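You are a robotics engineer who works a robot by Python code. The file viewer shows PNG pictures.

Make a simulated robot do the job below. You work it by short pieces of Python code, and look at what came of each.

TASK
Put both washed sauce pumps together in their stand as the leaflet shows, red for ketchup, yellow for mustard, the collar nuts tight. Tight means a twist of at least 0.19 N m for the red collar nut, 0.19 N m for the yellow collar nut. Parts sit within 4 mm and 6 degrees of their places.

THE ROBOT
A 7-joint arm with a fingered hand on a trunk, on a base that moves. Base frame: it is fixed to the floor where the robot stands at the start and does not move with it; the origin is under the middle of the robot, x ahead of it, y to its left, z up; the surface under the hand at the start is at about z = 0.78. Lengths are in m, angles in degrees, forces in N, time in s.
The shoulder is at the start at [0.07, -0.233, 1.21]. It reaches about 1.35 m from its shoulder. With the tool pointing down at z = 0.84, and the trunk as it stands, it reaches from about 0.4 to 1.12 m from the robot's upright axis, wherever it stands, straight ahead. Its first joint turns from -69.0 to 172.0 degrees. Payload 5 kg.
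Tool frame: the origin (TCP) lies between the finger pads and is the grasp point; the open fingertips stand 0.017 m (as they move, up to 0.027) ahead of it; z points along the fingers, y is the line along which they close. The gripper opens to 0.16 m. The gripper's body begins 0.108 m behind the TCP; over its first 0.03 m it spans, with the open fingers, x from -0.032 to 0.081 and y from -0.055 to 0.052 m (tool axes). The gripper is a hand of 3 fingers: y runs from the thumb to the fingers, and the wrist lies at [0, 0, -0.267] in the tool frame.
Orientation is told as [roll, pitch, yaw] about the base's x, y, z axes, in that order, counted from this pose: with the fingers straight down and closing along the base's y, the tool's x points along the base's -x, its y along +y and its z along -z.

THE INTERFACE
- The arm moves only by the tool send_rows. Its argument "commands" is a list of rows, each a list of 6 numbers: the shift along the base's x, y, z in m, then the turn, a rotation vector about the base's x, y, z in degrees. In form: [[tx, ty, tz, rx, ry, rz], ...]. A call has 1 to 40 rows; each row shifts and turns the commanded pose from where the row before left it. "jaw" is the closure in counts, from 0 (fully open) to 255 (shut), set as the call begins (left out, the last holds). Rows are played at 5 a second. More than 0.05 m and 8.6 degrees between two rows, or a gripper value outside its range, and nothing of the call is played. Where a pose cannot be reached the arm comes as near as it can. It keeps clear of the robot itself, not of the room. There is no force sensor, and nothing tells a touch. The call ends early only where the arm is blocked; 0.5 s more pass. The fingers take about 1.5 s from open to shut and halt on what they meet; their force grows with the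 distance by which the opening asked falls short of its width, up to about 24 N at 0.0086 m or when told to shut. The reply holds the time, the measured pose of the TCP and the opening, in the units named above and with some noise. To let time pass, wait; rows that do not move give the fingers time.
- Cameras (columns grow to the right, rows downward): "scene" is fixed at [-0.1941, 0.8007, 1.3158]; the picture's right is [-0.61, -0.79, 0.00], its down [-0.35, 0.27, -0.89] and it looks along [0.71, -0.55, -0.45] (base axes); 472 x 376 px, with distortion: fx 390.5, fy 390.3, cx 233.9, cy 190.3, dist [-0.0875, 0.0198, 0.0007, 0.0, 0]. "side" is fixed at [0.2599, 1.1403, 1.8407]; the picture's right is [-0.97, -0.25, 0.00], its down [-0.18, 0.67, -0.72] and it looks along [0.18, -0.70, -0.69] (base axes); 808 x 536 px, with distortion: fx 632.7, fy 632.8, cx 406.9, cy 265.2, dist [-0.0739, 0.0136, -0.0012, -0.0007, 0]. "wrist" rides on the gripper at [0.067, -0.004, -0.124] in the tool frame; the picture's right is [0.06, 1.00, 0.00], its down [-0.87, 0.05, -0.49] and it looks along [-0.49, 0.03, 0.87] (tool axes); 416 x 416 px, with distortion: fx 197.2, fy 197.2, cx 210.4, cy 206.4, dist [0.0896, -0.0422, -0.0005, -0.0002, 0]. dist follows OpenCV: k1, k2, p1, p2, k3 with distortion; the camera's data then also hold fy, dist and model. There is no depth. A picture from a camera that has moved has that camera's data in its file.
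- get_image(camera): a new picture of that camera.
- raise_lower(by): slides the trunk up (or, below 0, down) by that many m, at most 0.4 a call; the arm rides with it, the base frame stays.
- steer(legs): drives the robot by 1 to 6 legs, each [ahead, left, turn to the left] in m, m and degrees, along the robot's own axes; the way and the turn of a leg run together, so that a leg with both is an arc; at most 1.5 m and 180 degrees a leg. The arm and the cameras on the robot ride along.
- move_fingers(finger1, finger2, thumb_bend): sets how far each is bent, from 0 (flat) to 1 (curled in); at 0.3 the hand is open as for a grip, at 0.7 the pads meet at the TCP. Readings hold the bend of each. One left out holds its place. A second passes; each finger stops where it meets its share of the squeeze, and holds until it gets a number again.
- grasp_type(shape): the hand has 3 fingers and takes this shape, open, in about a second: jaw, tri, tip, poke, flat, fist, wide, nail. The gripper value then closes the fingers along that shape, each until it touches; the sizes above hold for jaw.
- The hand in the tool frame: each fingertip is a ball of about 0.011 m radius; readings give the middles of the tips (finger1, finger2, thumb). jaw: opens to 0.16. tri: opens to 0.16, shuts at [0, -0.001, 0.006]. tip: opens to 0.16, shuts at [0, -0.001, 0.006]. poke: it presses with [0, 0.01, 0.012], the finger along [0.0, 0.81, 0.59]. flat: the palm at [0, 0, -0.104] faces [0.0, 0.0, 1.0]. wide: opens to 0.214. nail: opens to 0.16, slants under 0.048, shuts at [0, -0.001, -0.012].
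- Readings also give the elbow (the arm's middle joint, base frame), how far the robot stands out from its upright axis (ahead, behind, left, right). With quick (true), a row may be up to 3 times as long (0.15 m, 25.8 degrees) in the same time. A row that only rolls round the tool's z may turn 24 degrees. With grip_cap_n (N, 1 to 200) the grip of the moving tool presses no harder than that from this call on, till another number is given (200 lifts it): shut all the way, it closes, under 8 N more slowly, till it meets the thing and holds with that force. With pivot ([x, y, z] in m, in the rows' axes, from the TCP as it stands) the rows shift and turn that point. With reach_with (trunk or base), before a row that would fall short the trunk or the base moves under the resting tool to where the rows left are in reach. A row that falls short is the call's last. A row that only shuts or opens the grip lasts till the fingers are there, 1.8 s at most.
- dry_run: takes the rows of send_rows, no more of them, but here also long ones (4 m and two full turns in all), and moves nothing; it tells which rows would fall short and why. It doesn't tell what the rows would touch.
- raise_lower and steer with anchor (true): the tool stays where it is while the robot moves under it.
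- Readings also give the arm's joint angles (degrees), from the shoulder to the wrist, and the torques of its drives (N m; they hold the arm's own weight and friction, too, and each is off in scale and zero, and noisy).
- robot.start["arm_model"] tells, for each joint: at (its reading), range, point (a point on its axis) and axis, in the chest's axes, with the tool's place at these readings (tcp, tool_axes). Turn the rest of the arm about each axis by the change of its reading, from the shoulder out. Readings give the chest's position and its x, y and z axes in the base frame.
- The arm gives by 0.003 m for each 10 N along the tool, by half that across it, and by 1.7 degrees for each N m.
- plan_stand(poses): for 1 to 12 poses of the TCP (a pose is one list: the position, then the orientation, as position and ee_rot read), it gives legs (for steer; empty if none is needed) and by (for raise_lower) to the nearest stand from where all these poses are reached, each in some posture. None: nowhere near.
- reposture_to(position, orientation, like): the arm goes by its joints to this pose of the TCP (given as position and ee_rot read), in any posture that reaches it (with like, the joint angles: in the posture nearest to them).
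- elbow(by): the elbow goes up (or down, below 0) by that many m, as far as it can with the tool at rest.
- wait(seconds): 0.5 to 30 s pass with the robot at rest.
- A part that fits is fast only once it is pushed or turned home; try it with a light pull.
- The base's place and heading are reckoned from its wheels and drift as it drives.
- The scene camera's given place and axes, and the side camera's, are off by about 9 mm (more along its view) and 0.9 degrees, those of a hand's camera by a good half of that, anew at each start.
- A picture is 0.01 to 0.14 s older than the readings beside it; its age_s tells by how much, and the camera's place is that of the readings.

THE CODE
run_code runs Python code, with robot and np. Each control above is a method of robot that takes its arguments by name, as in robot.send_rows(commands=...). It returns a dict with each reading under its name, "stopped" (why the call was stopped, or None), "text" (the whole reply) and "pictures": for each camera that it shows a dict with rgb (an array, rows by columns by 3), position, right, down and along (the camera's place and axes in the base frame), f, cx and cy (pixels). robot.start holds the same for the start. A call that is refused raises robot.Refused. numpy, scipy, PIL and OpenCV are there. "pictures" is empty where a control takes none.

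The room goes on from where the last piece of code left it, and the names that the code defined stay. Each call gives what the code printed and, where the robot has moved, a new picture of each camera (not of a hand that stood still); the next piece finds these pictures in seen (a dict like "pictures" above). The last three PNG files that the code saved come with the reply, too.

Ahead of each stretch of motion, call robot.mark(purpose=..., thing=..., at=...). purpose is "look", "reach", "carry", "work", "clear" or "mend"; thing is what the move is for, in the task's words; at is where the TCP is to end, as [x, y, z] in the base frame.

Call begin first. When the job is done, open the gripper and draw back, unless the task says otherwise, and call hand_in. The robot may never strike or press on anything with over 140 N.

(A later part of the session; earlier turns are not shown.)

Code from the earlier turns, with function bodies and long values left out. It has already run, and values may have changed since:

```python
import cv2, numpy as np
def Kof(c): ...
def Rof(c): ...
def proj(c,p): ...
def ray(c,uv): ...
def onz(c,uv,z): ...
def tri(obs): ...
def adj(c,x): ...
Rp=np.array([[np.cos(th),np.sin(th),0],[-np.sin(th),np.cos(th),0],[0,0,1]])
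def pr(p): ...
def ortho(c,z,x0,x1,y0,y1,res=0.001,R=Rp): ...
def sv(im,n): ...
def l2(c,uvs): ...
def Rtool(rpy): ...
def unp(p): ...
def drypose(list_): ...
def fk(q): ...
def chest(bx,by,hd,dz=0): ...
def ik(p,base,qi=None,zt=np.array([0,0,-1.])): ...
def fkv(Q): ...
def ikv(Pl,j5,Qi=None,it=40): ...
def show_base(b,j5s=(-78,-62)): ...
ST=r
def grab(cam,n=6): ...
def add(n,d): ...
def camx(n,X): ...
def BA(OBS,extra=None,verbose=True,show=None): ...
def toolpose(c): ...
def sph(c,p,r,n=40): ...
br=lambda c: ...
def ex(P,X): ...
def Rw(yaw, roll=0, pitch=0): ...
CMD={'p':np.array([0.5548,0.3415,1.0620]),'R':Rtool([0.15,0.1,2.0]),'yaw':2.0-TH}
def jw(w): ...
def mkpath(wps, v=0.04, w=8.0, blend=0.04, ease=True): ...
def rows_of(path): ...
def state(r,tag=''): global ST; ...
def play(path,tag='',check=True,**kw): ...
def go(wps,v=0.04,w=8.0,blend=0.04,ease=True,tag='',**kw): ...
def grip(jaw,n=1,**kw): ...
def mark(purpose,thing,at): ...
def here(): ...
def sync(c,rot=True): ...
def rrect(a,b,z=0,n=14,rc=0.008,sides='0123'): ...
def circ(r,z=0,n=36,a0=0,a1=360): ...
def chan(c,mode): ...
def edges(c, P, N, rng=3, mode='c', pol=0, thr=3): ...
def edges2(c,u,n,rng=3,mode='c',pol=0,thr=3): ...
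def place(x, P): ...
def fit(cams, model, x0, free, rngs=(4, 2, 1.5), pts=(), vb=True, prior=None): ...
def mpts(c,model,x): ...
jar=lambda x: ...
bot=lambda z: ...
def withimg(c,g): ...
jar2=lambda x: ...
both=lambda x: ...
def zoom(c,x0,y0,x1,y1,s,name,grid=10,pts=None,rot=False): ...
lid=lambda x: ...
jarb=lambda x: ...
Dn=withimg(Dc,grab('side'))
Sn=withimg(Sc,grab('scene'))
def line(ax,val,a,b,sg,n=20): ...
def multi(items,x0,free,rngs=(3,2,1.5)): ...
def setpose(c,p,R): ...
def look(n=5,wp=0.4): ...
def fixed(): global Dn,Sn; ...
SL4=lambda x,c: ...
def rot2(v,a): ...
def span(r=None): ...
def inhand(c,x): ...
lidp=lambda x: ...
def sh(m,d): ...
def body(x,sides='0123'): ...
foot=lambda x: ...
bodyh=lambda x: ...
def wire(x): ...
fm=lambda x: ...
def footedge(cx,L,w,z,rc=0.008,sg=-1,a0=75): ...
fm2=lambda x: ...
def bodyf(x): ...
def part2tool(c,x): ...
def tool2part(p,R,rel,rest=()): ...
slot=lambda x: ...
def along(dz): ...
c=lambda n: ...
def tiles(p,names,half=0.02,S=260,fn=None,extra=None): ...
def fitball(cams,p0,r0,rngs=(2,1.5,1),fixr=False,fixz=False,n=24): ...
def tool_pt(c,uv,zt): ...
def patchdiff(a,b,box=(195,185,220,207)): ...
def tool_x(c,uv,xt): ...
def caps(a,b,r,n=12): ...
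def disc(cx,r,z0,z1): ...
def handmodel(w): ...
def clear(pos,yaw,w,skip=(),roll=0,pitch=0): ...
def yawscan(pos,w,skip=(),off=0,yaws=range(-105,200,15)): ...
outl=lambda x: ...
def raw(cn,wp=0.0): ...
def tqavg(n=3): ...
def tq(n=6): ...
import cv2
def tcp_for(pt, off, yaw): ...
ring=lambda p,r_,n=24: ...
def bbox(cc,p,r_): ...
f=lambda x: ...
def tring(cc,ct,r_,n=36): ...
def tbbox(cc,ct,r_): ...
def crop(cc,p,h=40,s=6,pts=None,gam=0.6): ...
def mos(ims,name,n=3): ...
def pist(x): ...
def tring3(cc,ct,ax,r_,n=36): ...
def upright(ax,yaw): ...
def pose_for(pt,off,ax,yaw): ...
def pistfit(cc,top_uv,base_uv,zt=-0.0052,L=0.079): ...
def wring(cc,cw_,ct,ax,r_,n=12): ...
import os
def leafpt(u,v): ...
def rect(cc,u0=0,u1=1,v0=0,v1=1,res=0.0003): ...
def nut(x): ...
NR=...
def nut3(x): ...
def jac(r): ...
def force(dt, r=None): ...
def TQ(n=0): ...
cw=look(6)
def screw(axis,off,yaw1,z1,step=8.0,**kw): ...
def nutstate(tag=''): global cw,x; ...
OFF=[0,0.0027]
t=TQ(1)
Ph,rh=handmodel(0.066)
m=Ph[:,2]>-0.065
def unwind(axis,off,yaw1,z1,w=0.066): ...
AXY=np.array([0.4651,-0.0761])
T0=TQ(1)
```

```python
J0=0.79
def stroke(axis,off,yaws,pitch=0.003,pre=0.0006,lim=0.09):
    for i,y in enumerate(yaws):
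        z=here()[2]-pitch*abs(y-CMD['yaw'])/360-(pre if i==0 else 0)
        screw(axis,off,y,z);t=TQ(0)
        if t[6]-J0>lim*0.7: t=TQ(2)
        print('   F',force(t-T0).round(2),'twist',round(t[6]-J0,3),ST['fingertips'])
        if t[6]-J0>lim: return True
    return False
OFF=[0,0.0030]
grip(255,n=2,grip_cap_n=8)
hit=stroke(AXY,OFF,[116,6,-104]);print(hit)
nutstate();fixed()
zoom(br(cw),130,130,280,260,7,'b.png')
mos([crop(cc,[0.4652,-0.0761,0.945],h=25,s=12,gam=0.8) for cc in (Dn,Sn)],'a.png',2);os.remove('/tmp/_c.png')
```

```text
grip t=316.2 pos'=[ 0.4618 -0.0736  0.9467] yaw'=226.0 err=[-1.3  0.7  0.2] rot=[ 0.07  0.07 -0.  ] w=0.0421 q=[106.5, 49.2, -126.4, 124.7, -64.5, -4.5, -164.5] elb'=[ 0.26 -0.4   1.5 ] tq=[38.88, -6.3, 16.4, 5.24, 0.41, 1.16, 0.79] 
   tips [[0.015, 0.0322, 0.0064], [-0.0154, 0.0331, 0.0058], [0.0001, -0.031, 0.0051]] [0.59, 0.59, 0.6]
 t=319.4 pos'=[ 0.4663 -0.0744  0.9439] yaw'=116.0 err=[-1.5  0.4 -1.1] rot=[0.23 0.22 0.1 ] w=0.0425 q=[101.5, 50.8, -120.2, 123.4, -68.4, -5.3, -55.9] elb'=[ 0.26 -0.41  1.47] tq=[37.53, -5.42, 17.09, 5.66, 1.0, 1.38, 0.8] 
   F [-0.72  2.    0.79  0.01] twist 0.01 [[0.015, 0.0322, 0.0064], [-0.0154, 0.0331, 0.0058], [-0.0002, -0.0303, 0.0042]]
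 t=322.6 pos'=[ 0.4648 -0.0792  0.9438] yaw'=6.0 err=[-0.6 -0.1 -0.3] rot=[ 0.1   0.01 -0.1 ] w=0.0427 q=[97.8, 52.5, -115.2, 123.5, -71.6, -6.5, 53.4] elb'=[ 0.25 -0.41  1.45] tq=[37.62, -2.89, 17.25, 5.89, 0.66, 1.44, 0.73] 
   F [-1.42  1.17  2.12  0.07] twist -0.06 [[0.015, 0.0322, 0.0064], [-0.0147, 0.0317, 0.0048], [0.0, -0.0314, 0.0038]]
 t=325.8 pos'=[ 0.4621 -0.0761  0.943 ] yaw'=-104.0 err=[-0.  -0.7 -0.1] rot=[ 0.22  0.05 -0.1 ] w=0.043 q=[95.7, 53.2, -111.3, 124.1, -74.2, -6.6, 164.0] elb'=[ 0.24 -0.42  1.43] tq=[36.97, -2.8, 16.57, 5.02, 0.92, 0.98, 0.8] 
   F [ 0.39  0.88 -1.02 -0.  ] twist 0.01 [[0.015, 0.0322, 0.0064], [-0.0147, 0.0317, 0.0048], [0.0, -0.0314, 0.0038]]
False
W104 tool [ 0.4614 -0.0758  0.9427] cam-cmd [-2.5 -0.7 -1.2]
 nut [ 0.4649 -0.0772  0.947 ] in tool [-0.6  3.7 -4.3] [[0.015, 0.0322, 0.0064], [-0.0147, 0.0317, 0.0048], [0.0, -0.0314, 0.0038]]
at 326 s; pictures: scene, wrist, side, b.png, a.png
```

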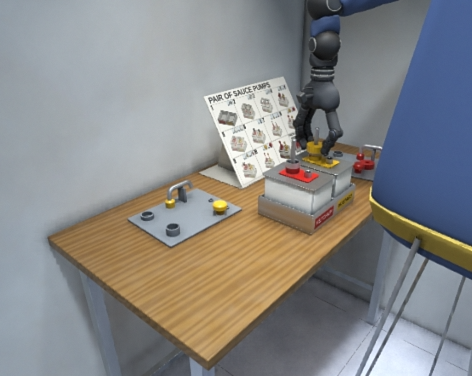

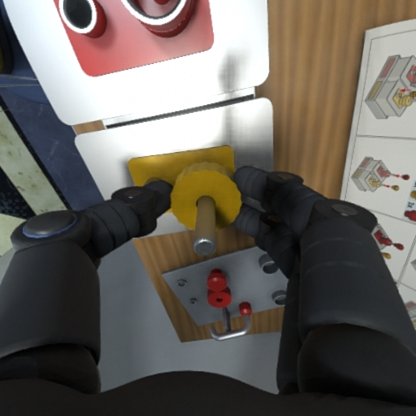

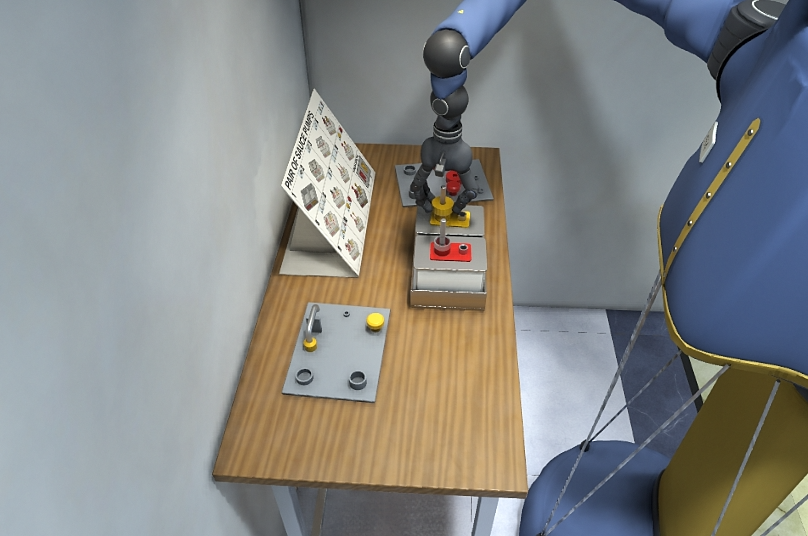

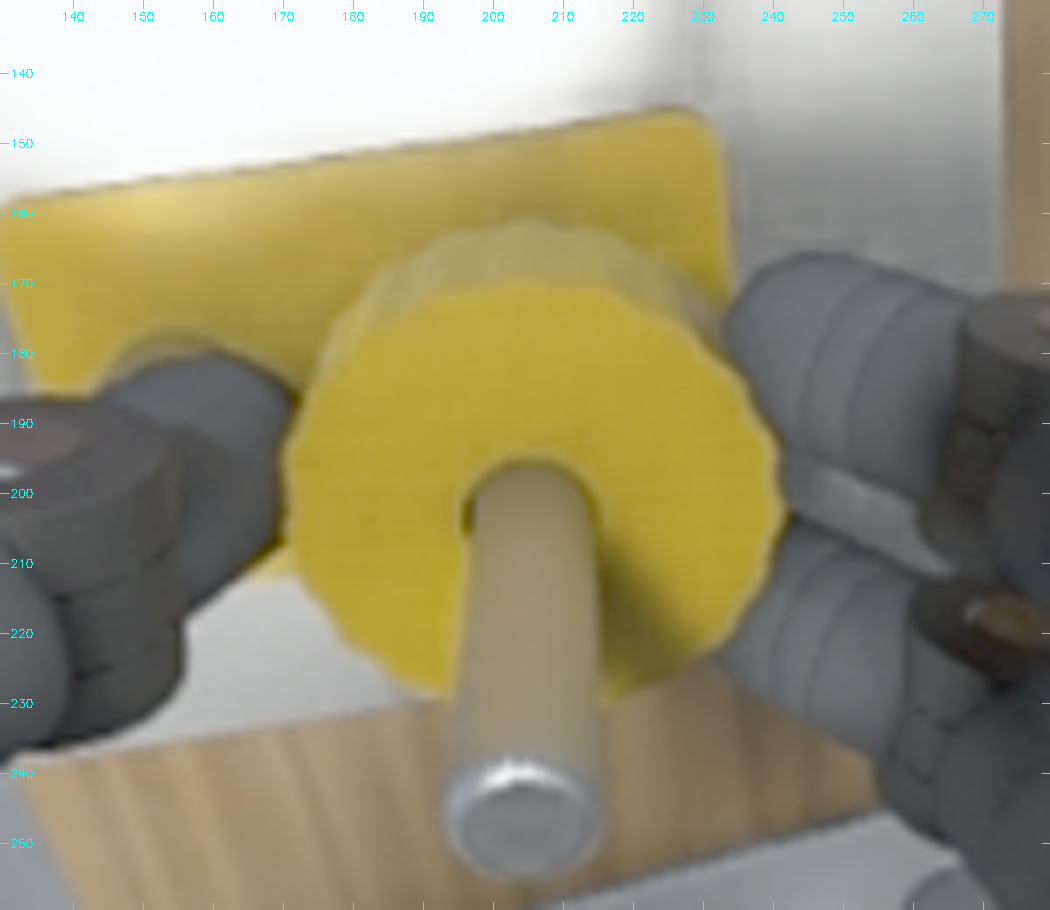

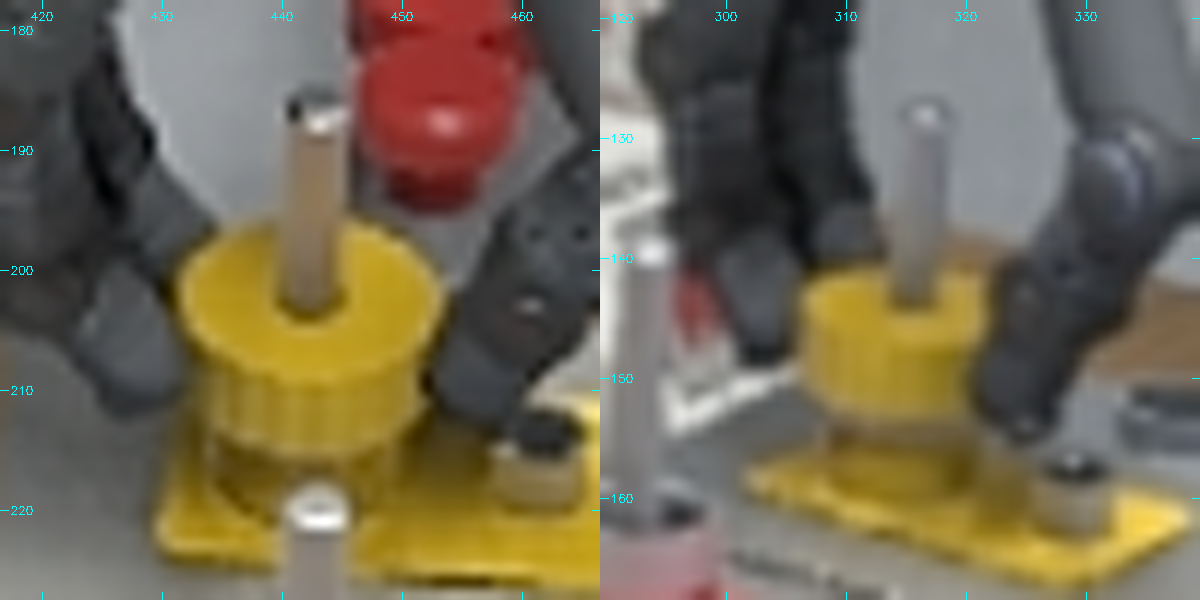

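```python
AXY=np.array([0.4650,-0.0765])
unwind(AXY,OFF,226,0.9445)
T0=TQ(0)
nutstate('open')
grip(255,n=2,grip_cap_n=8)
hit=stroke(AXY,OFF,[146,66,-14,-104],pre=0.0008);print(hit)
nutstate();fixed()
zoom(br(cw),130,130,280,260,7,'b.png')
mos([crop(cc,[0.4652,-0.0761,0.935],h=25,s=12,gam=0.8) for cc in (Dn,Sn)],'a.png',2);os.remove('/tmp/_c.png')
```

```text
unwind t=330.5 pos'=[ 0.4624 -0.0748  0.943 ] yaw'=226.0 err=[-0.4 -0.4 -1.5] rot=[-0.07  0.21 -0.  ] w=0.0654 q=[106.6, 49.3, -126.5, 124.5, -64.7, -4.2, -164.7] elb'=[ 0.26 -0.4   1.5 ] tq=[38.9, -5.88, 16.54, 4.55, 0.4, 1.0, 0.84] 
W105 tool [ 0.4625 -0.0752  0.9436] cam-cmd [-0.8 -2.1 -1.5]
open nut [ 0.4652 -0.0768  0.9476] in tool [ 0.7  3.  -4. ] [[0.0149, 0.0437, 0.0056], [-0.0154, 0.0426, 0.0066], [0.0008, -0.045, 0.0051]]
grip t=332.3 pos'=[ 0.4624 -0.0749  0.9428] yaw'=226.0 err=[-0.5 -0.5 -1.7] rot=[-0.    0.28 -0.2 ] w=0.0415 q=[106.6, 49.3, -126.5, 124.6, -64.7, -4.2, -164.5] elb'=[ 0.26 -0.4   1.5 ] tq=[38.46, -5.61, 16.38, 4.94, 0.56, 1.19, 0.8] 
   tips [[0.0155, 0.0319, 0.0065], [-0.0143, 0.0309, 0.0065], [-0.0008, -0.0319, 0.0043]] [0.59, 0.6, 0.6]
 t=334.9 pos'=[ 0.4679 -0.0749  0.9428] yaw'=146.0 err=[ 1.2 -0.9 -0.2] rot=[ 0.14  0.03 -0.4 ] w=0.0415 q=[103.0, 50.4, -121.9, 124.0, -67.4, -5.2, -84.9] elb'=[ 0.26 -0.4   1.48] tq=[38.41, -5.2, 16.94, 4.88, 0.71, 1.17, 0.74] 
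   F [-0.11  1.01 -0.16  0.09] twist -0.05 [[0.0155, 0.0319, 0.0065], [-0.0143, 0.0309, 0.0065], [-0.0008, -0.0319, 0.0043]]
 t=337.3 pos'=[ 0.4677 -0.0768  0.9405] yaw'=66.0 err=[-0.   0.9 -1.9] rot=[ 0.23 -0.21 -0.3 ] w=0.0416 q=[100.2, 51.9, -117.9, 123.5, -69.8, -5.7, -6.0] elb'=[ 0.25 -0.41  1.46] tq=[38.22, -3.29, 16.17, 4.85, -0.32, 1.1, 0.84] 
   F [-1.4  -1.61  0.77 -0.01] twist 0.05 [[0.0155, 0.0319, 0.0065], [-0.0153, 0.0298, 0.0053], [-0.0008, -0.0319, 0.0043]]
 t=339.7 pos'=[ 0.4634 -0.0805  0.9409] yaw'=-14.0 err=[-0.9 -1.1 -0.8] rot=[ 0.12  0.07 -0.2 ] w=0.0416 q=[97.7, 52.9, -114.1, 123.8, -72.5, -6.2, 73.6] elb'=[ 0.24 -0.42  1.44] tq=[37.91, -2.78, 17.51, 4.79, 0.36, 1.27, 0.7] 
   F [-0.88  0.23  1.23  0.11] twist -0.09 [[0.0155, 0.0319, 0.0065], [-0.0153, 0.0298, 0.0053], [-0.0008, -0.0319, 0.0043]]
 t=342.4 pos'=[ 0.4625 -0.0752  0.9403] yaw'=-104.0 err=[ 0.4  0.5 -0.6] rot=[ 0.15  0.17 -0.1 ] w=0.0419 q=[93.6, 53.4, -109.8, 123.6, -74.6, -7.5, 163.3] elb'=[ 0.24 -0.42  1.42] tq=[37.29, -1.6, 18.12, 4.62, 1.07, 0.76, 0.7] 
   F [ 1.61  0.89 -0.93  0.1 ] twist -0.09 [[0.0157, 0.031, 0.005], [-0.0153, 0.0298, 0.0053], [-0.0008, -0.0319, 0.0043]]
False
W106 tool [ 0.4619 -0.0757  0.9402] cam-cmd [-1.  -0.3 -2. ]
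 nut [ 0.464  -0.0758  0.9447] in tool [ 0.4  2.1 -4.5] [[0.0157, 0.031, 0.005], [-0.0153, 0.0298, 0.0053], [-0.0008, -0.0319, 0.0043]]
at 342 s; pictures: scene, wrist, side, b.png, a.png
```

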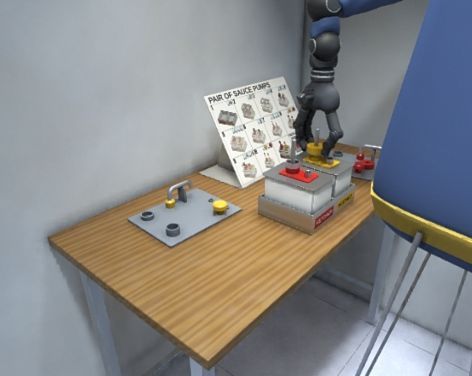

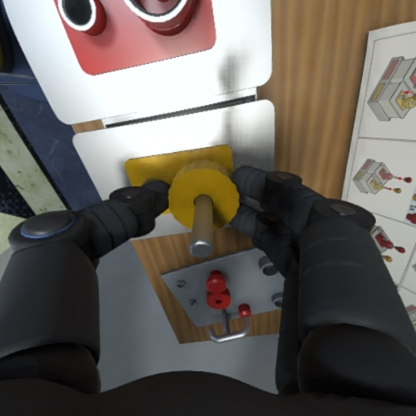

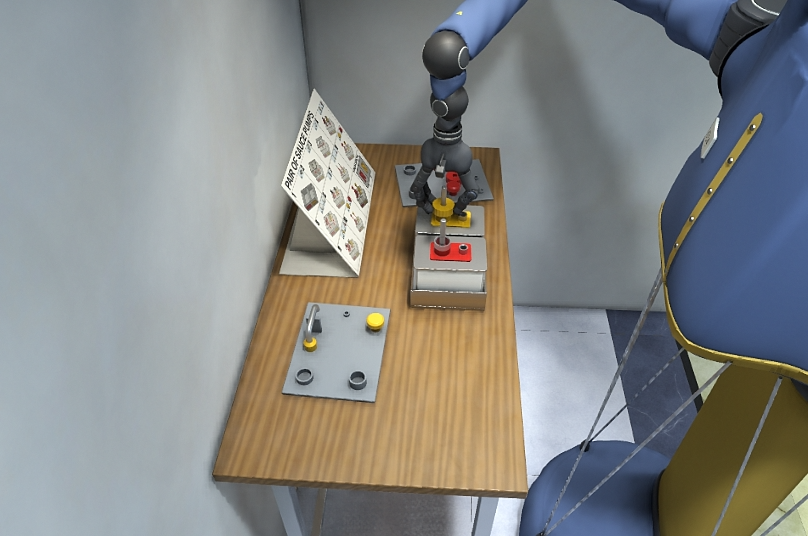

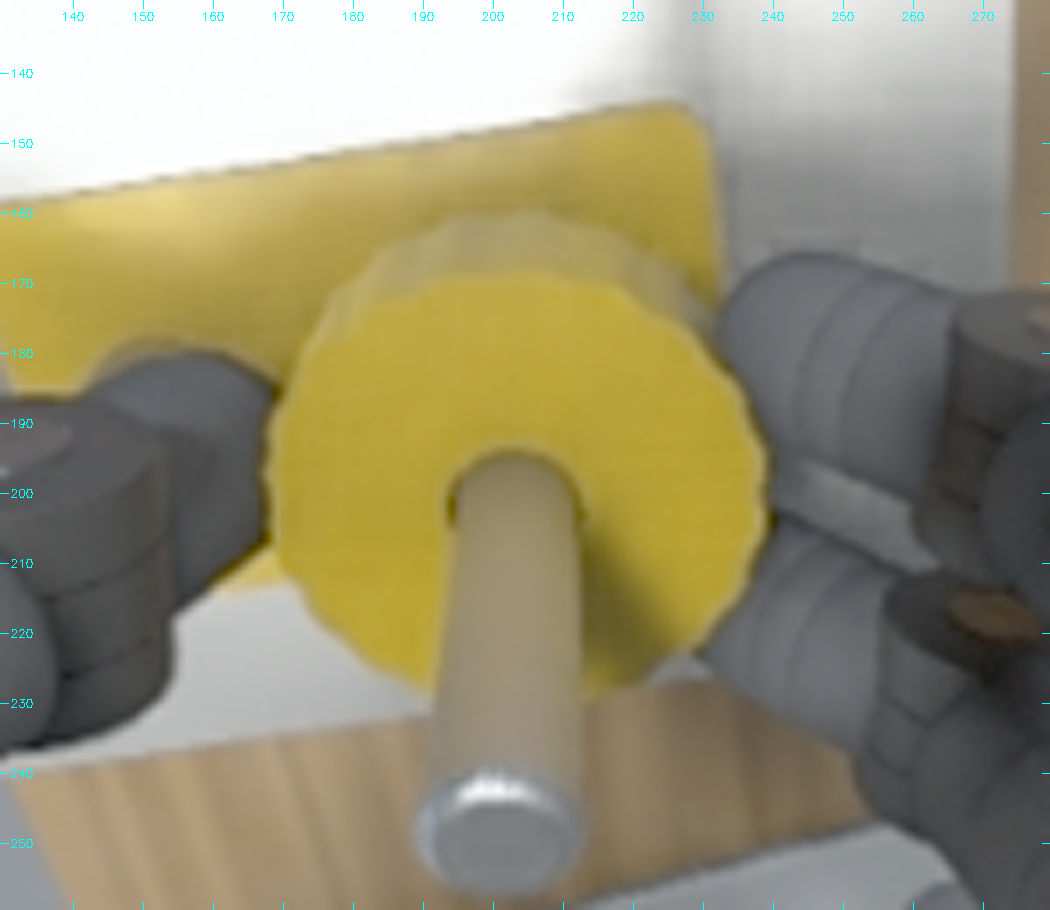

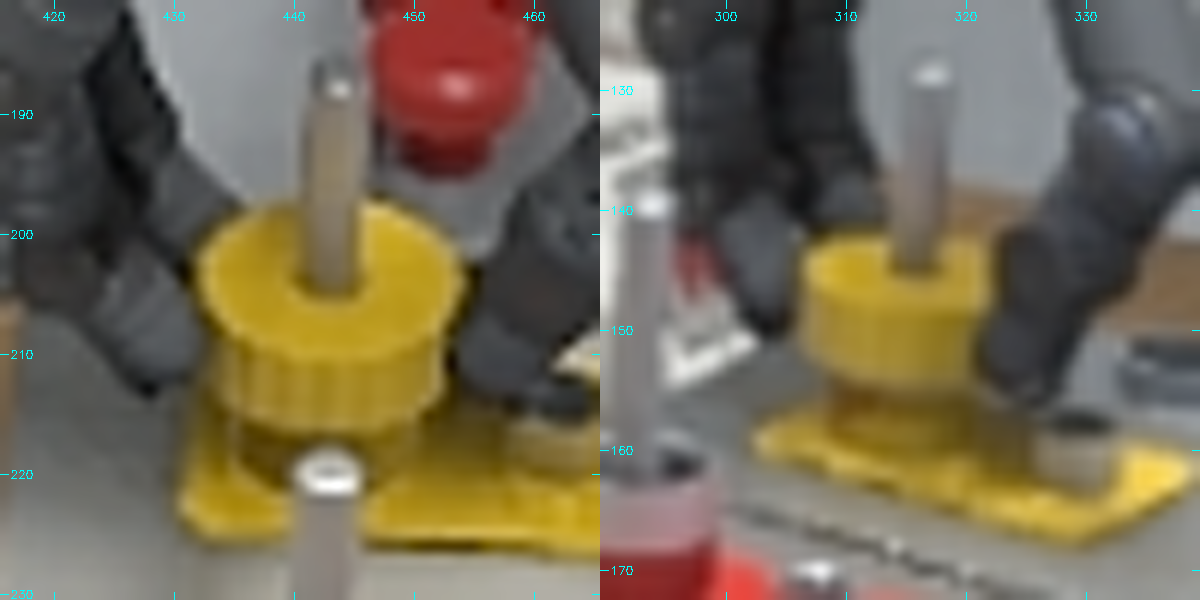

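```python
AXY=np.array([0.4649,-0.0762]);OFF=[0,0.0027];J0=0.78
unwind(AXY,OFF,226,0.9432)
T0=TQ(0)
nutstate('open')
grip(255,n=2,grip_cap_n=8)
hit=stroke(AXY,OFF,[170,114,58,2,-54,-104],pre=0.0010);print(hit)
nutstate();fixed()
zoom(br(cw),130,130,280,260,7,'b.png')
mos([crop(cc,[0.4652,-0.0761,0.935],h=25,s=12,gam=0.8) for cc in (Dn,Sn)],'a.png',2);os.remove('/tmp/_c.png')
```

```text
unwind t=347.1 pos'=[ 0.462  -0.0743  0.9422] yaw'=226.0 err=[-1.  0. -1.] rot=[ 0.14  0.14 -0.1 ] w=0.0655 q=[104.2, 49.8, -124.5, 124.3, -65.5, -5.4, -165.0] elb'=[ 0.26 -0.4   1.49] tq=[38.06, -4.47, 16.51, 4.05, 0.44, 0.94, 0.82] 
W107 tool [ 0.4624 -0.0746  0.9424] cam-cmd [-0.9 -1.  -1.7]
open nut [ 0.4642 -0.0765  0.9443] in tool [-0.1  2.6 -1.9] [[0.0147, 0.0423, 0.0056], [-0.0146, 0.0426, 0.0059], [0.0, -0.0447, 0.005]]
grip t=349.2 pos'=[ 0.4622 -0.0739  0.9417] yaw'=226.0 err=[-0.8  0.4 -1.5] rot=[ 0.07  0.21 -0.1 ] w=0.041 q=[104.2, 49.7, -124.5, 124.2, -65.5, -5.5, -164.8] elb'=[ 0.26 -0.4   1.48] tq=[39.52, -5.65, 17.44, 5.12, 1.09, 1.01, 0.77] 
   tips [[0.0146, 0.0317, 0.0061], [-0.0143, 0.0318, 0.0054], [0.0002, -0.0317, 0.0047]] [0.6, 0.6, 0.6]
 t=350.9 pos'=[ 0.4649 -0.0742  0.9412] yaw'=170.0 err=[-0.5 -0.7 -0.5] rot=[-0.03 -0.2  -0.1 ] w=0.0408 q=[102.7, 50.4, -121.8, 124.1, -67.4, -5.7, -109.1] elb'=[ 0.26 -0.4   1.47] tq=[38.17, -4.79, 17.29, 3.85, 1.04, 0.74, 0.84] 
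   F [ 1.44  1.1  -0.61 -0.02] twist 0.06 [[0.0152, 0.0315, 0.0061], [-0.0143, 0.0318, 0.0054], [0.0002, -0.0317, 0.0047]]
 t=352.8 pos'=[ 0.4678 -0.0747  0.9397] yaw'=114.0 err=[ 0.5  0.4 -1.6] rot=[ 0.23  0.21 -0.1 ] w=0.0408 q=[100.0, 51.1, -118.6, 123.2, -69.3, -5.9, -54.1] elb'=[ 0.26 -0.41  1.46] tq=[38.37, -4.73, 17.56, 4.81, 1.68, 1.1, 1.0] 
   F [ 1.27  3.22 -0.36 -0.15] twist 0.193 [[0.0151, 0.0311, 0.0061], [-0.0145, 0.0313, 0.0061], [-0.0002, -0.0316, 0.0042]]
True
W108 tool [ 0.4671 -0.0749  0.9405] cam-cmd [-1.4  0.3 -0.9]
 nut [ 0.4641 -0.0764  0.9439] in tool [ 0.1  3.3 -3.4] [[0.0151, 0.0311, 0.0061], [-0.0145, 0.0313, 0.0061], [-0.0002, -0.0316, 0.0042]]
at 354 s; pictures: scene, wrist, side, b.png, a.png
```

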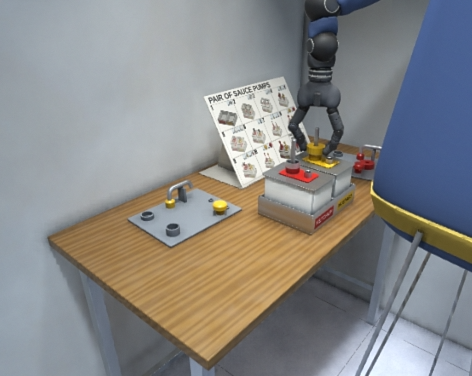

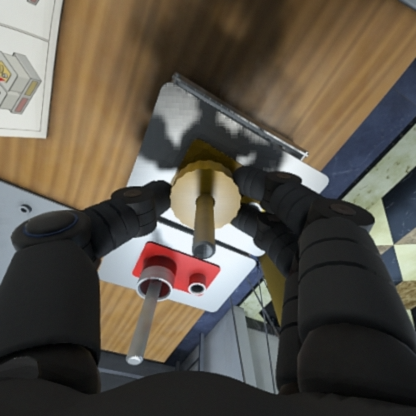

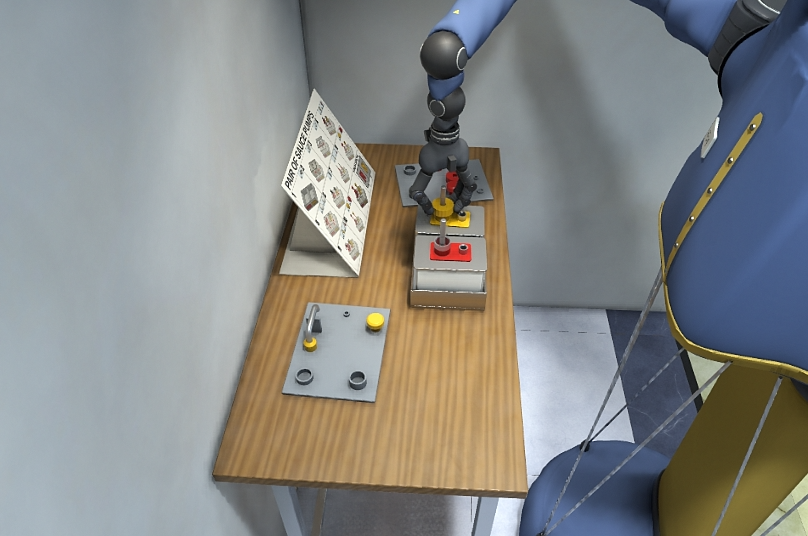

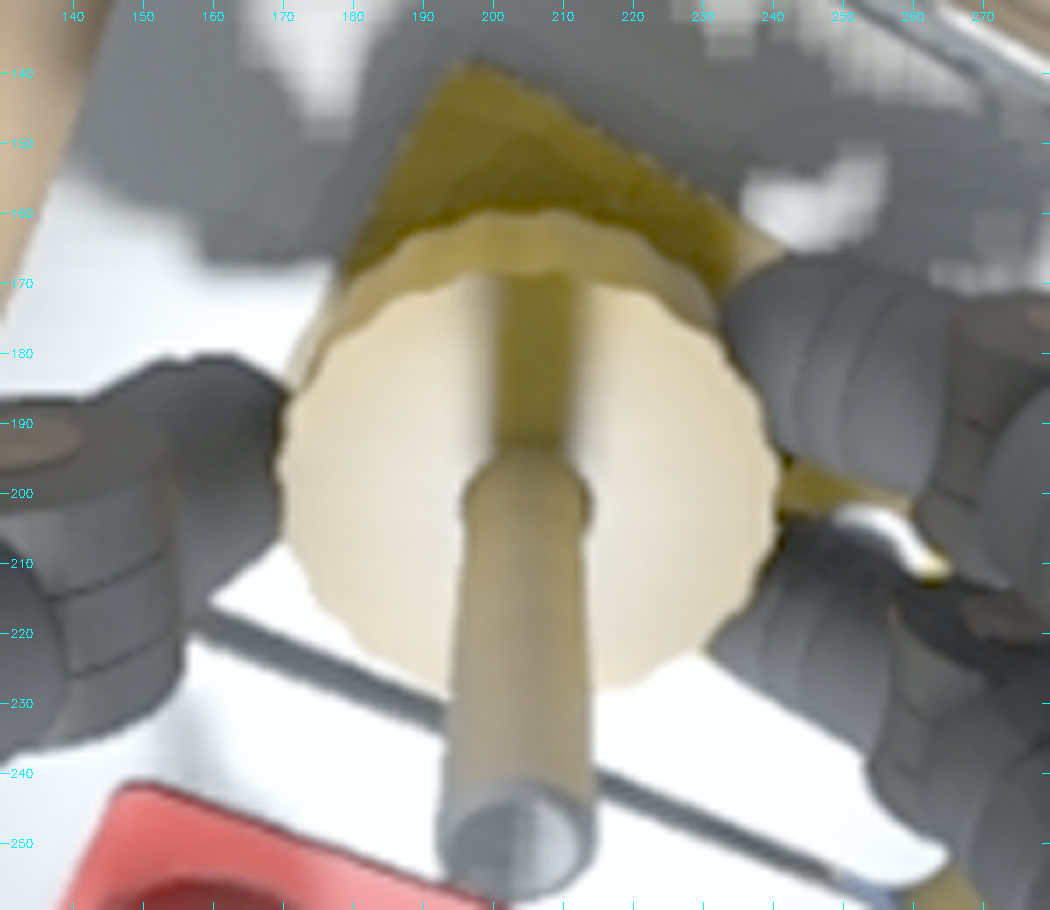

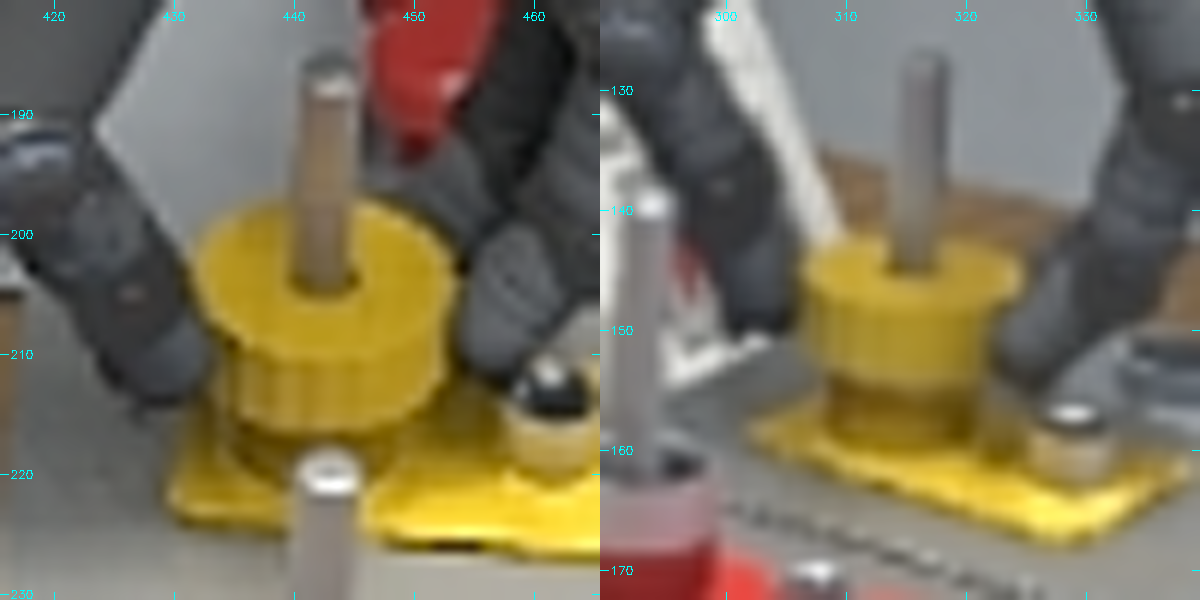

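```python
def top(cc,z=0.9,x0=0.36,x1=0.54,y0=-0.15,y1=0.11,res=0.0004):
    Y,Xg=np.meshgrid(np.arange(y1,y0,-res),np.arange(x1,x0,-res))
    q=proj(cc,np.c_[Xg.ravel(),Y.ravel(),np.full(Xg.size,z)]@Rp).reshape(*Xg.shape,2).astype(np.float32)
    im=cv2.remap(cc['rgb'],q[...,0],q[...,1],cv2.INTER_CUBIC)
    for xx in np.arange(0.36,0.541,0.02): im[min(int((x1-xx)/res),im.shape[0]-1),::6]=(0,255,0)
    for yy in np.arange(-0.14,0.11,0.02): im[::6,int((y1-yy)/res)]=(0,255,0)
    return im
mos([top(c('W100'),0.902),top(cw,0.902),top(c('W72'),0.902),top(Dn,0.902)],'a.png',2)
```

```text
at 354 s; pictures: a.png
```

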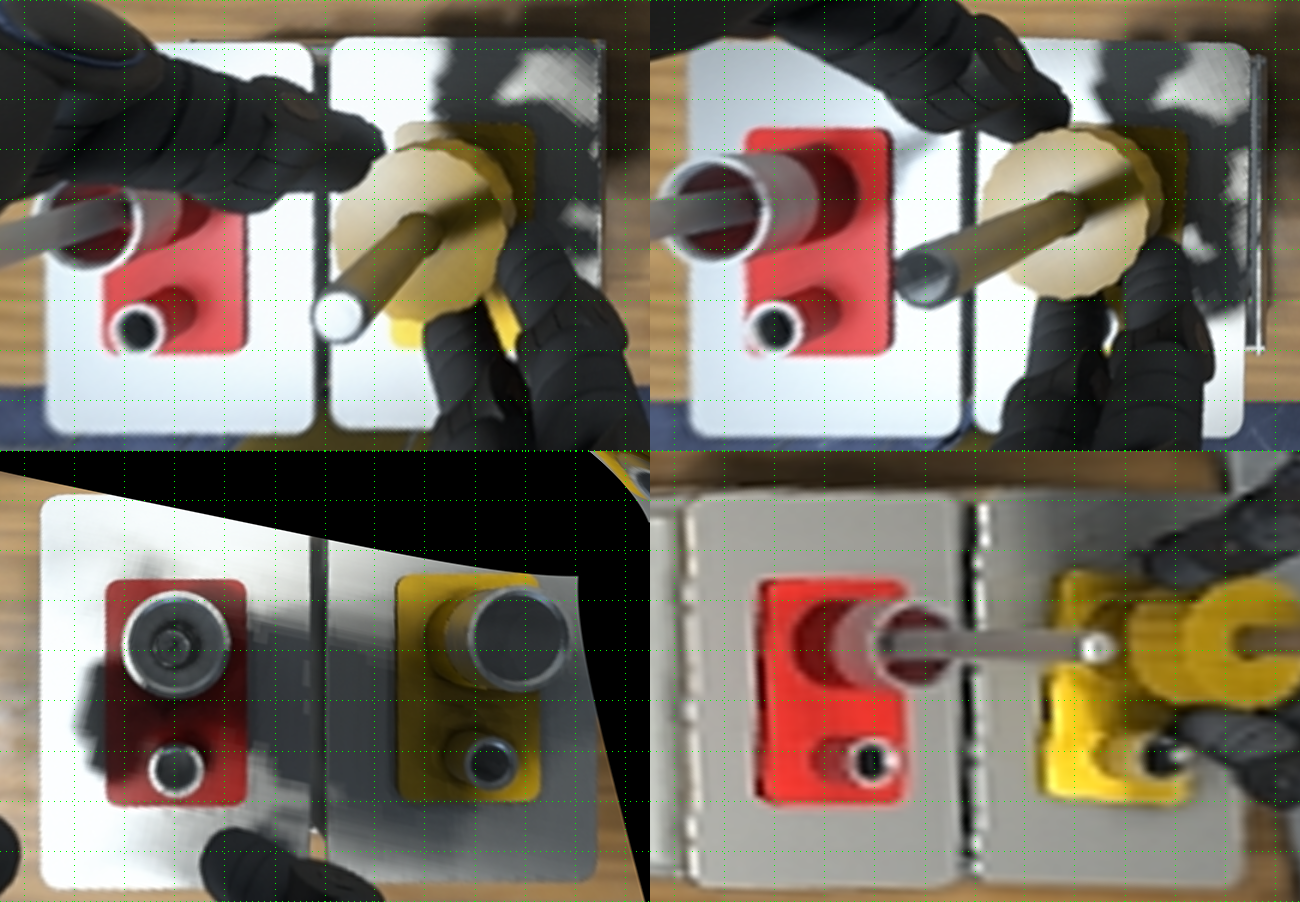

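```python
J0=0.795
grip(255,n=1,grip_cap_n=15)
t=TQ(2);print('twist',round(t[6]-J0,3))
for i in range(4):
    screw(AXY,OFF,CMD['yaw']-4,here()[2]-0.0001);t=TQ(2);print('   F',force(t-T0).round(2),'twist',round(t[6]-J0,3),ST['fingertips'])
    if t[6]-J0>0.27: break
nutstate();fixed()
mos([top(c('W108'),0.902),top(cw,0.902),top(Sn,0.902),top(Dn,0.902)],'a.png',2)
mos([crop(cc,[0.4652,-0.0761,0.925],h=30,s=10,gam=0.8) for cc in (Dn,Sn)],'b.png',2);os.remove('/tmp/_c.png')
```

```text
grip t=354.4 pos'=[ 0.4678 -0.0747  0.9395] yaw'=114.0 err=[ 0.5  0.4 -1.8] rot=[ 0.23  0.21 -0.1 ] w=0.0405 q=[100.0, 51.1, -118.6, 123.2, -69.3, -5.9, -54.1] elb'=[ 0.26 -0.41  1.46] tq=[38.21, -4.24, 17.9, 4.88, 1.75, 1.01, 0.87] 
   tips [[0.0151, 0.0307, 0.0056], [-0.015, 0.0307, 0.0063], [-0.0002, -0.0316, 0.0042]] [0.6, 0.6, 0.6]
twist 0.115
 t=355.8 pos'=[ 0.4677 -0.0755  0.9392] yaw'=110.0 err=[ 0.2 -0.2 -2. ] rot=[-0.09 -0.03  0.1 ] w=0.0403 q=[99.7, 51.3, -118.3, 123.3, -69.5, -6.2, -50.2] elb'=[ 0.26 -0.41  1.45] tq=[36.36, -4.3, 17.21, 5.96, 1.53, 1.51, 1.09] 
   F [-0.8   3.39 -0.57 -0.31] twist 0.332 [[0.0148, 0.0299, 0.0062], [-0.015, 0.0307, 0.0063], [-0.0002, -0.0316, 0.0042]]
W109 tool [ 0.4673 -0.0753  0.9399] cam-cmd [-0.5  0.2 -2.3]
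 nut [ 0.4645 -0.0761  0.9439] in tool [-0.2  3.  -4. ] [[0.0148, 0.0299, 0.0062], [-0.015, 0.0307, 0.0063], [-0.0002, -0.0316, 0.0042]]
at 357 s; pictures: scene, wrist, side, a.png, b.png
```

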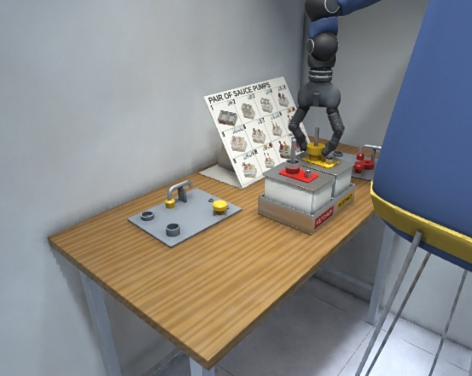

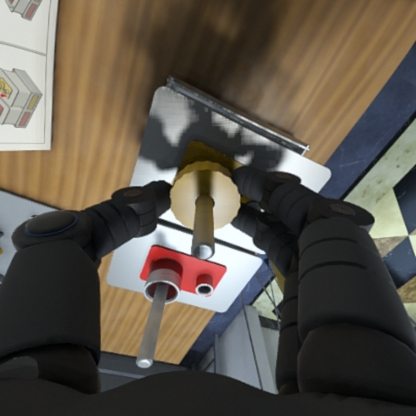

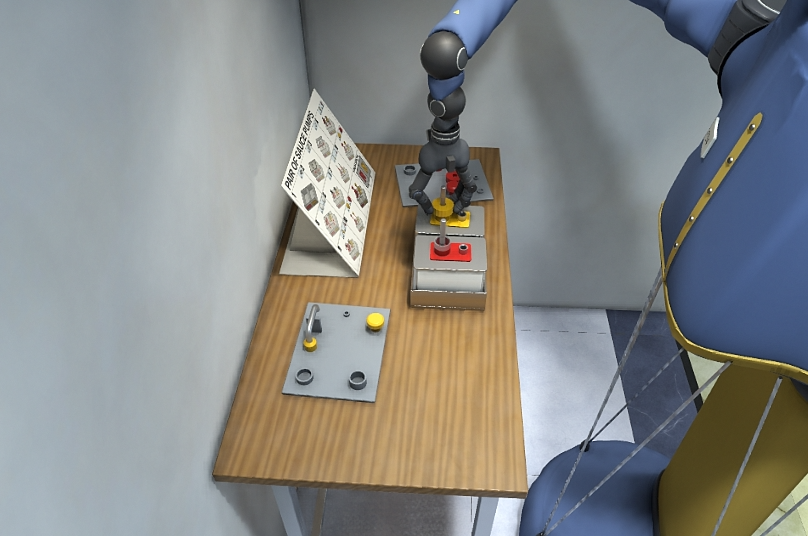

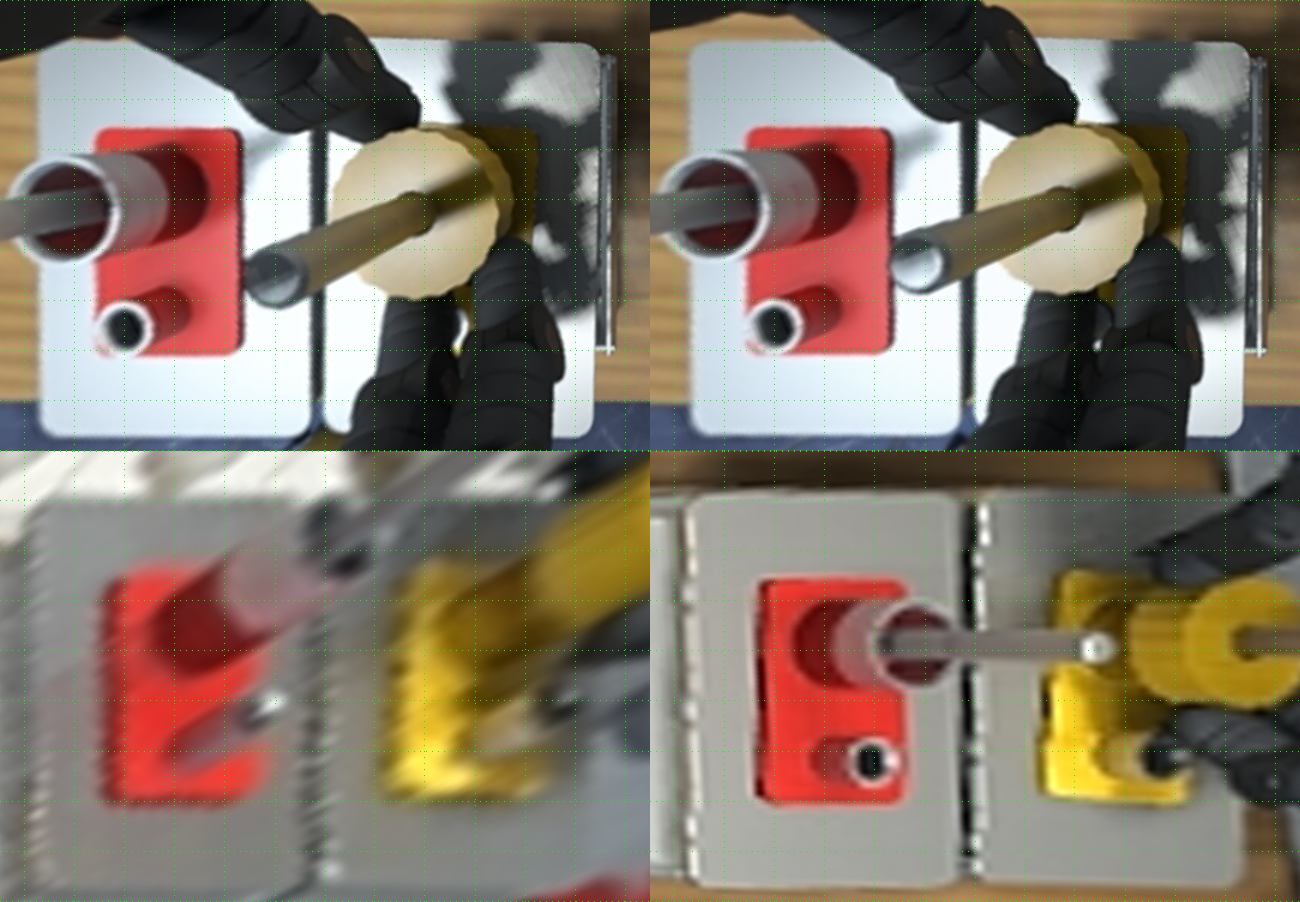

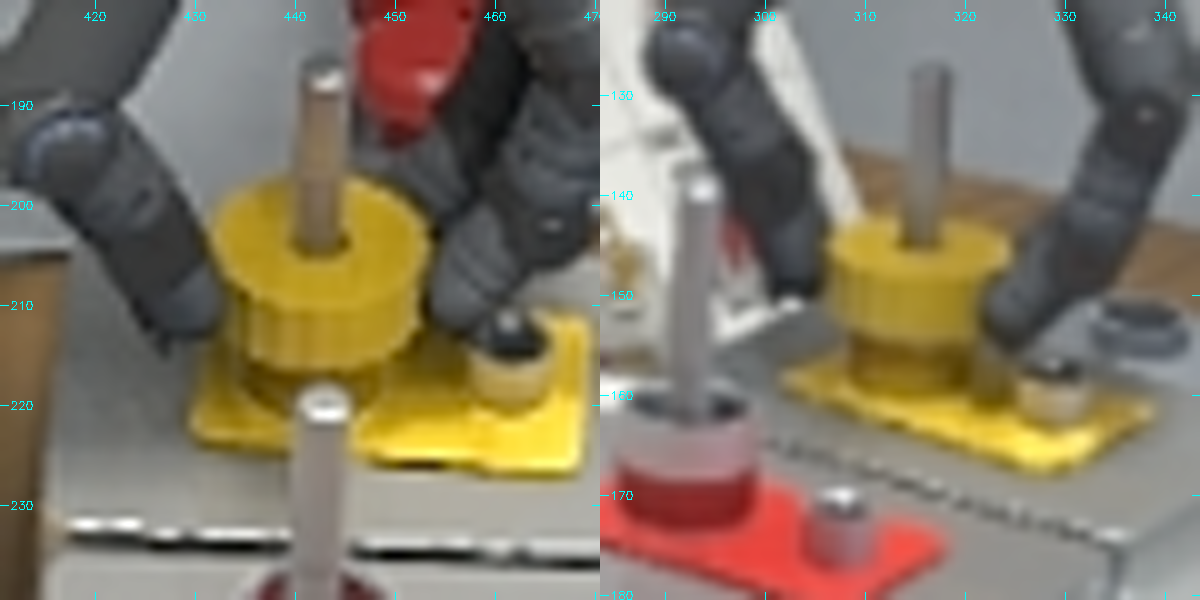

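```python
t=TQ(2);print('twist again',round(t[6]-J0,3))
screw(AXY,OFF,CMD['yaw']+6,here()[2]+0.0004,step=2.0,grip_cap_n=7);t=TQ(2);print('   F',force(t-T0).round(2),'twist',round(t[6]-J0,3),ST['fingertips'])
nutstate();fixed()
mos([top(c('W109'),0.902),top(cw,0.902),top(c('W72'),0.902),top(Dn,0.902)],'a.png',2)
```

```text
twist again 0.322
 t=358.8 pos'=[ 0.4663 -0.0749  0.9395] yaw'=116.0 err=[-1.1  0.1 -2.1] rot=[ 0.23  0.22 -0.2 ] w=0.0406 q=[99.9, 51.1, -118.9, 123.1, -68.9, -6.0, -56.1] elb'=[ 0.26 -0.41  1.46] tq=[37.92, -4.33, 16.93, 3.95, 0.34, 0.72, 0.8] 
   F [ 0.23 -0.58  0.44  0.04] twist -0.012 [[0.0149, 0.0312, 0.0055], [-0.015, 0.0307, 0.0063], [-0.0002, -0.0321, 0.0049]]
W110 tool [ 0.4669 -0.0744  0.9404] cam-cmd [-0.4  2.1 -2. ]
 nut [ 0.4643 -0.0753  0.9442] in tool [-0.3  2.8 -3.8] [[0.0149, 0.0312, 0.0055], [-0.015, 0.0307, 0.0063], [-0.0002, -0.0321, 0.0049]]
at 360 s; pictures: scene, wrist, side, a.png
```

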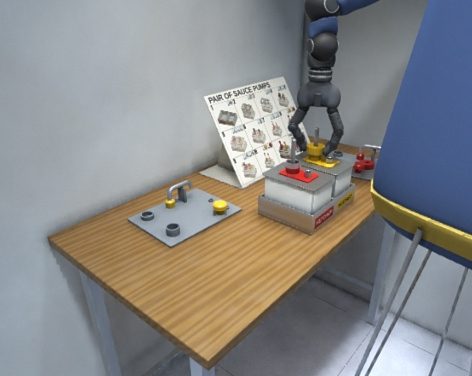

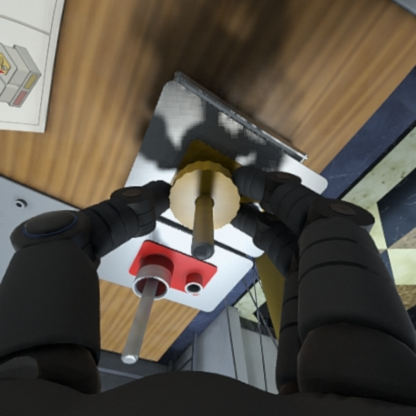

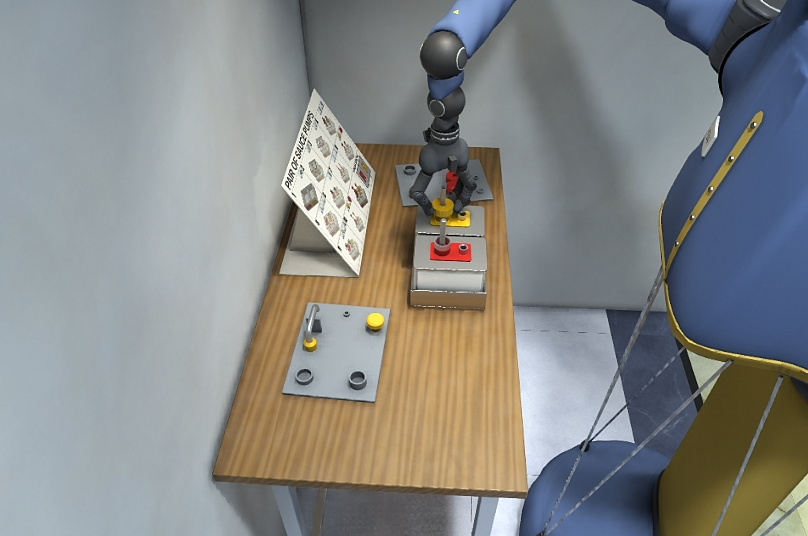

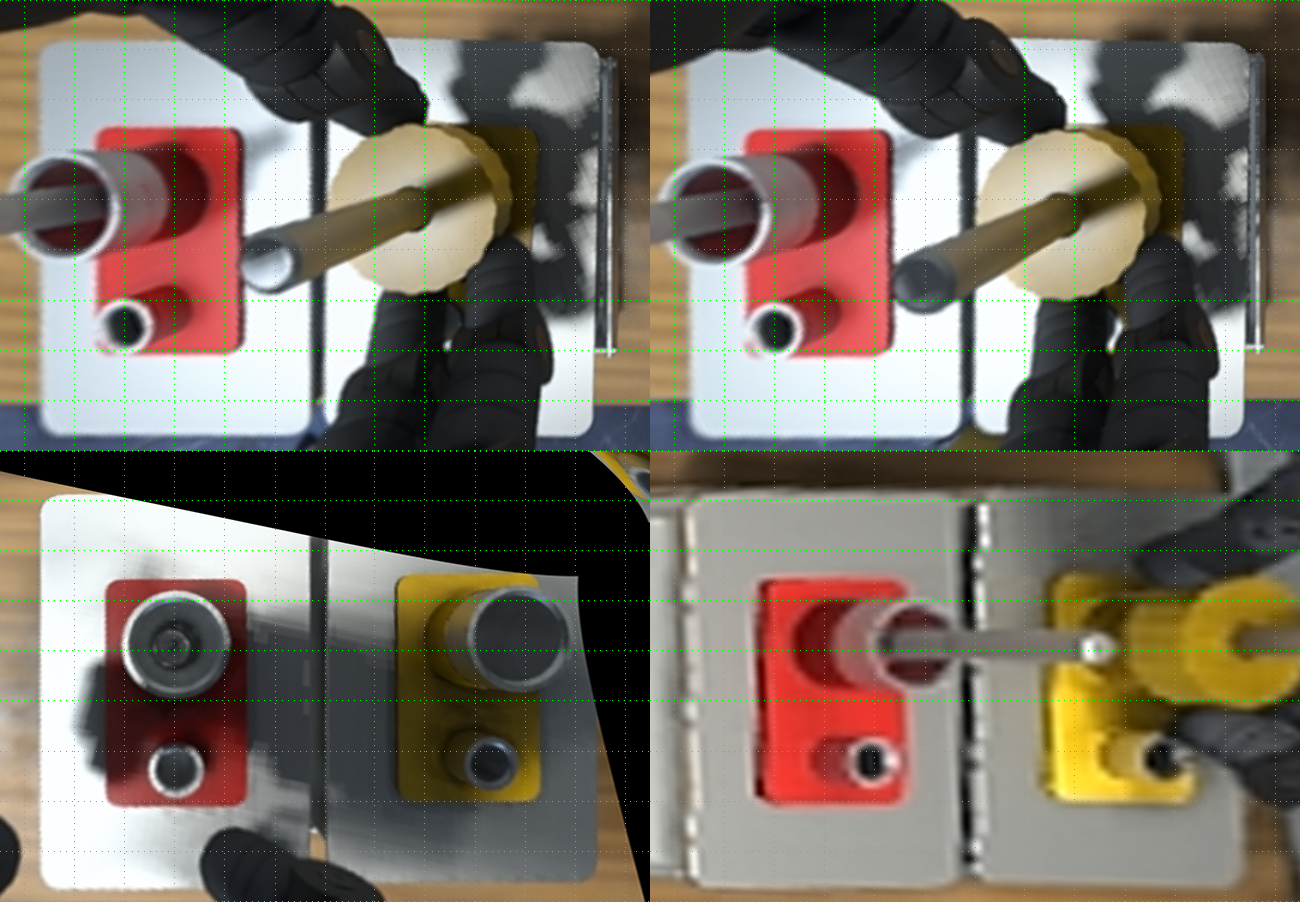

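```python
h=here()
mark('clear','yellow collar nut',[h[0],h[1],1.03])
grip(jw(0.068),n=1,grip_cap_n=20)
tg=tcp_for([NR[0],NR[1]-0.0005,0.8088],[0,0.0027,0],95);print(tg,clear(tg,95,0.068,('rnut',)))
mark('reach','red collar nut',tg)
go([[h[0],h[1],1.035,116],[0.445,-0.22,1.03,104],[tg[0],tg[1],0.93,95],[tg[0],tg[1],0.86,95],[tg[0],tg[1],0.8105,95]],v=0.04,blend=0.018)
cw=look(8)
x=fit([cw],nut3,[NR[0],NR[1],0.8075,95-180,0,0,0.018],[0,1],rngs=(3,1.5,1.2));p,R=cw['tool'];print('nut in tool',(R.T@(unp(x[:3])-p)*1000).round(1),ST['fingertips'])
zoom(cw,130,130,280,260,7,'b.png',pts=np.vstack([proj(cw,ring(x[:3],0.025,36)),proj(cw,ring(x[:3],0.0067,12))]))
```

```text
grip t=361.1 pos'=[ 0.4662 -0.075   0.9392] yaw'=116.0 err=[-1.1  0.  -2.4] rot=[ 0.18  0.31 -0.1 ] w=0.0669 q=[99.9, 51.1, -119.0, 123.1, -68.9, -6.0, -56.1] elb'=[ 0.26 -0.41  1.46] tq=[38.97, -3.96, 16.88, 5.02, 0.46, 0.96, 0.79] 
   tips [[0.0149, 0.0436, 0.006], [-0.0152, 0.044, 0.0058], [-0.0004, -0.0444, 0.0048]] [0.53, 0.53, 0.53]
[ 0.43252623 -0.37984984  0.8088    ] (0.029, 'rspout')
 t=364.8 pos'=[ 0.4333 -0.3816  0.8076] yaw'=95.0 err=[ 0.8 -1.8 -2.9] rot=[ 0.29  0.13 -0.1 ] w=0.0674 q=[91.5, 70.6, -122.7, 100.2, -59.1, -4.9, -76.3] elb'=[ 0.08 -0.48  1.4 ] tq=[31.41, 0.03, 17.06, 4.4, 0.52, 0.85, 0.76] 
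W111 tool [ 0.4324 -0.3805  0.809 ] cam-cmd [-1.2 -0.4 -2.3]
fit [  0.4304  -0.3791   0.8075 -85.       0.       0.       0.018 ] med 0.19 n 78 in 74
nut in tool [-1.5  1.9  1.5] [[0.0149, 0.0436, 0.006], [-0.0152, 0.044, 0.0058], [-0.0004, -0.0444, 0.0048]]
at 365 s; pictures: scene, wrist, side, b.png
```

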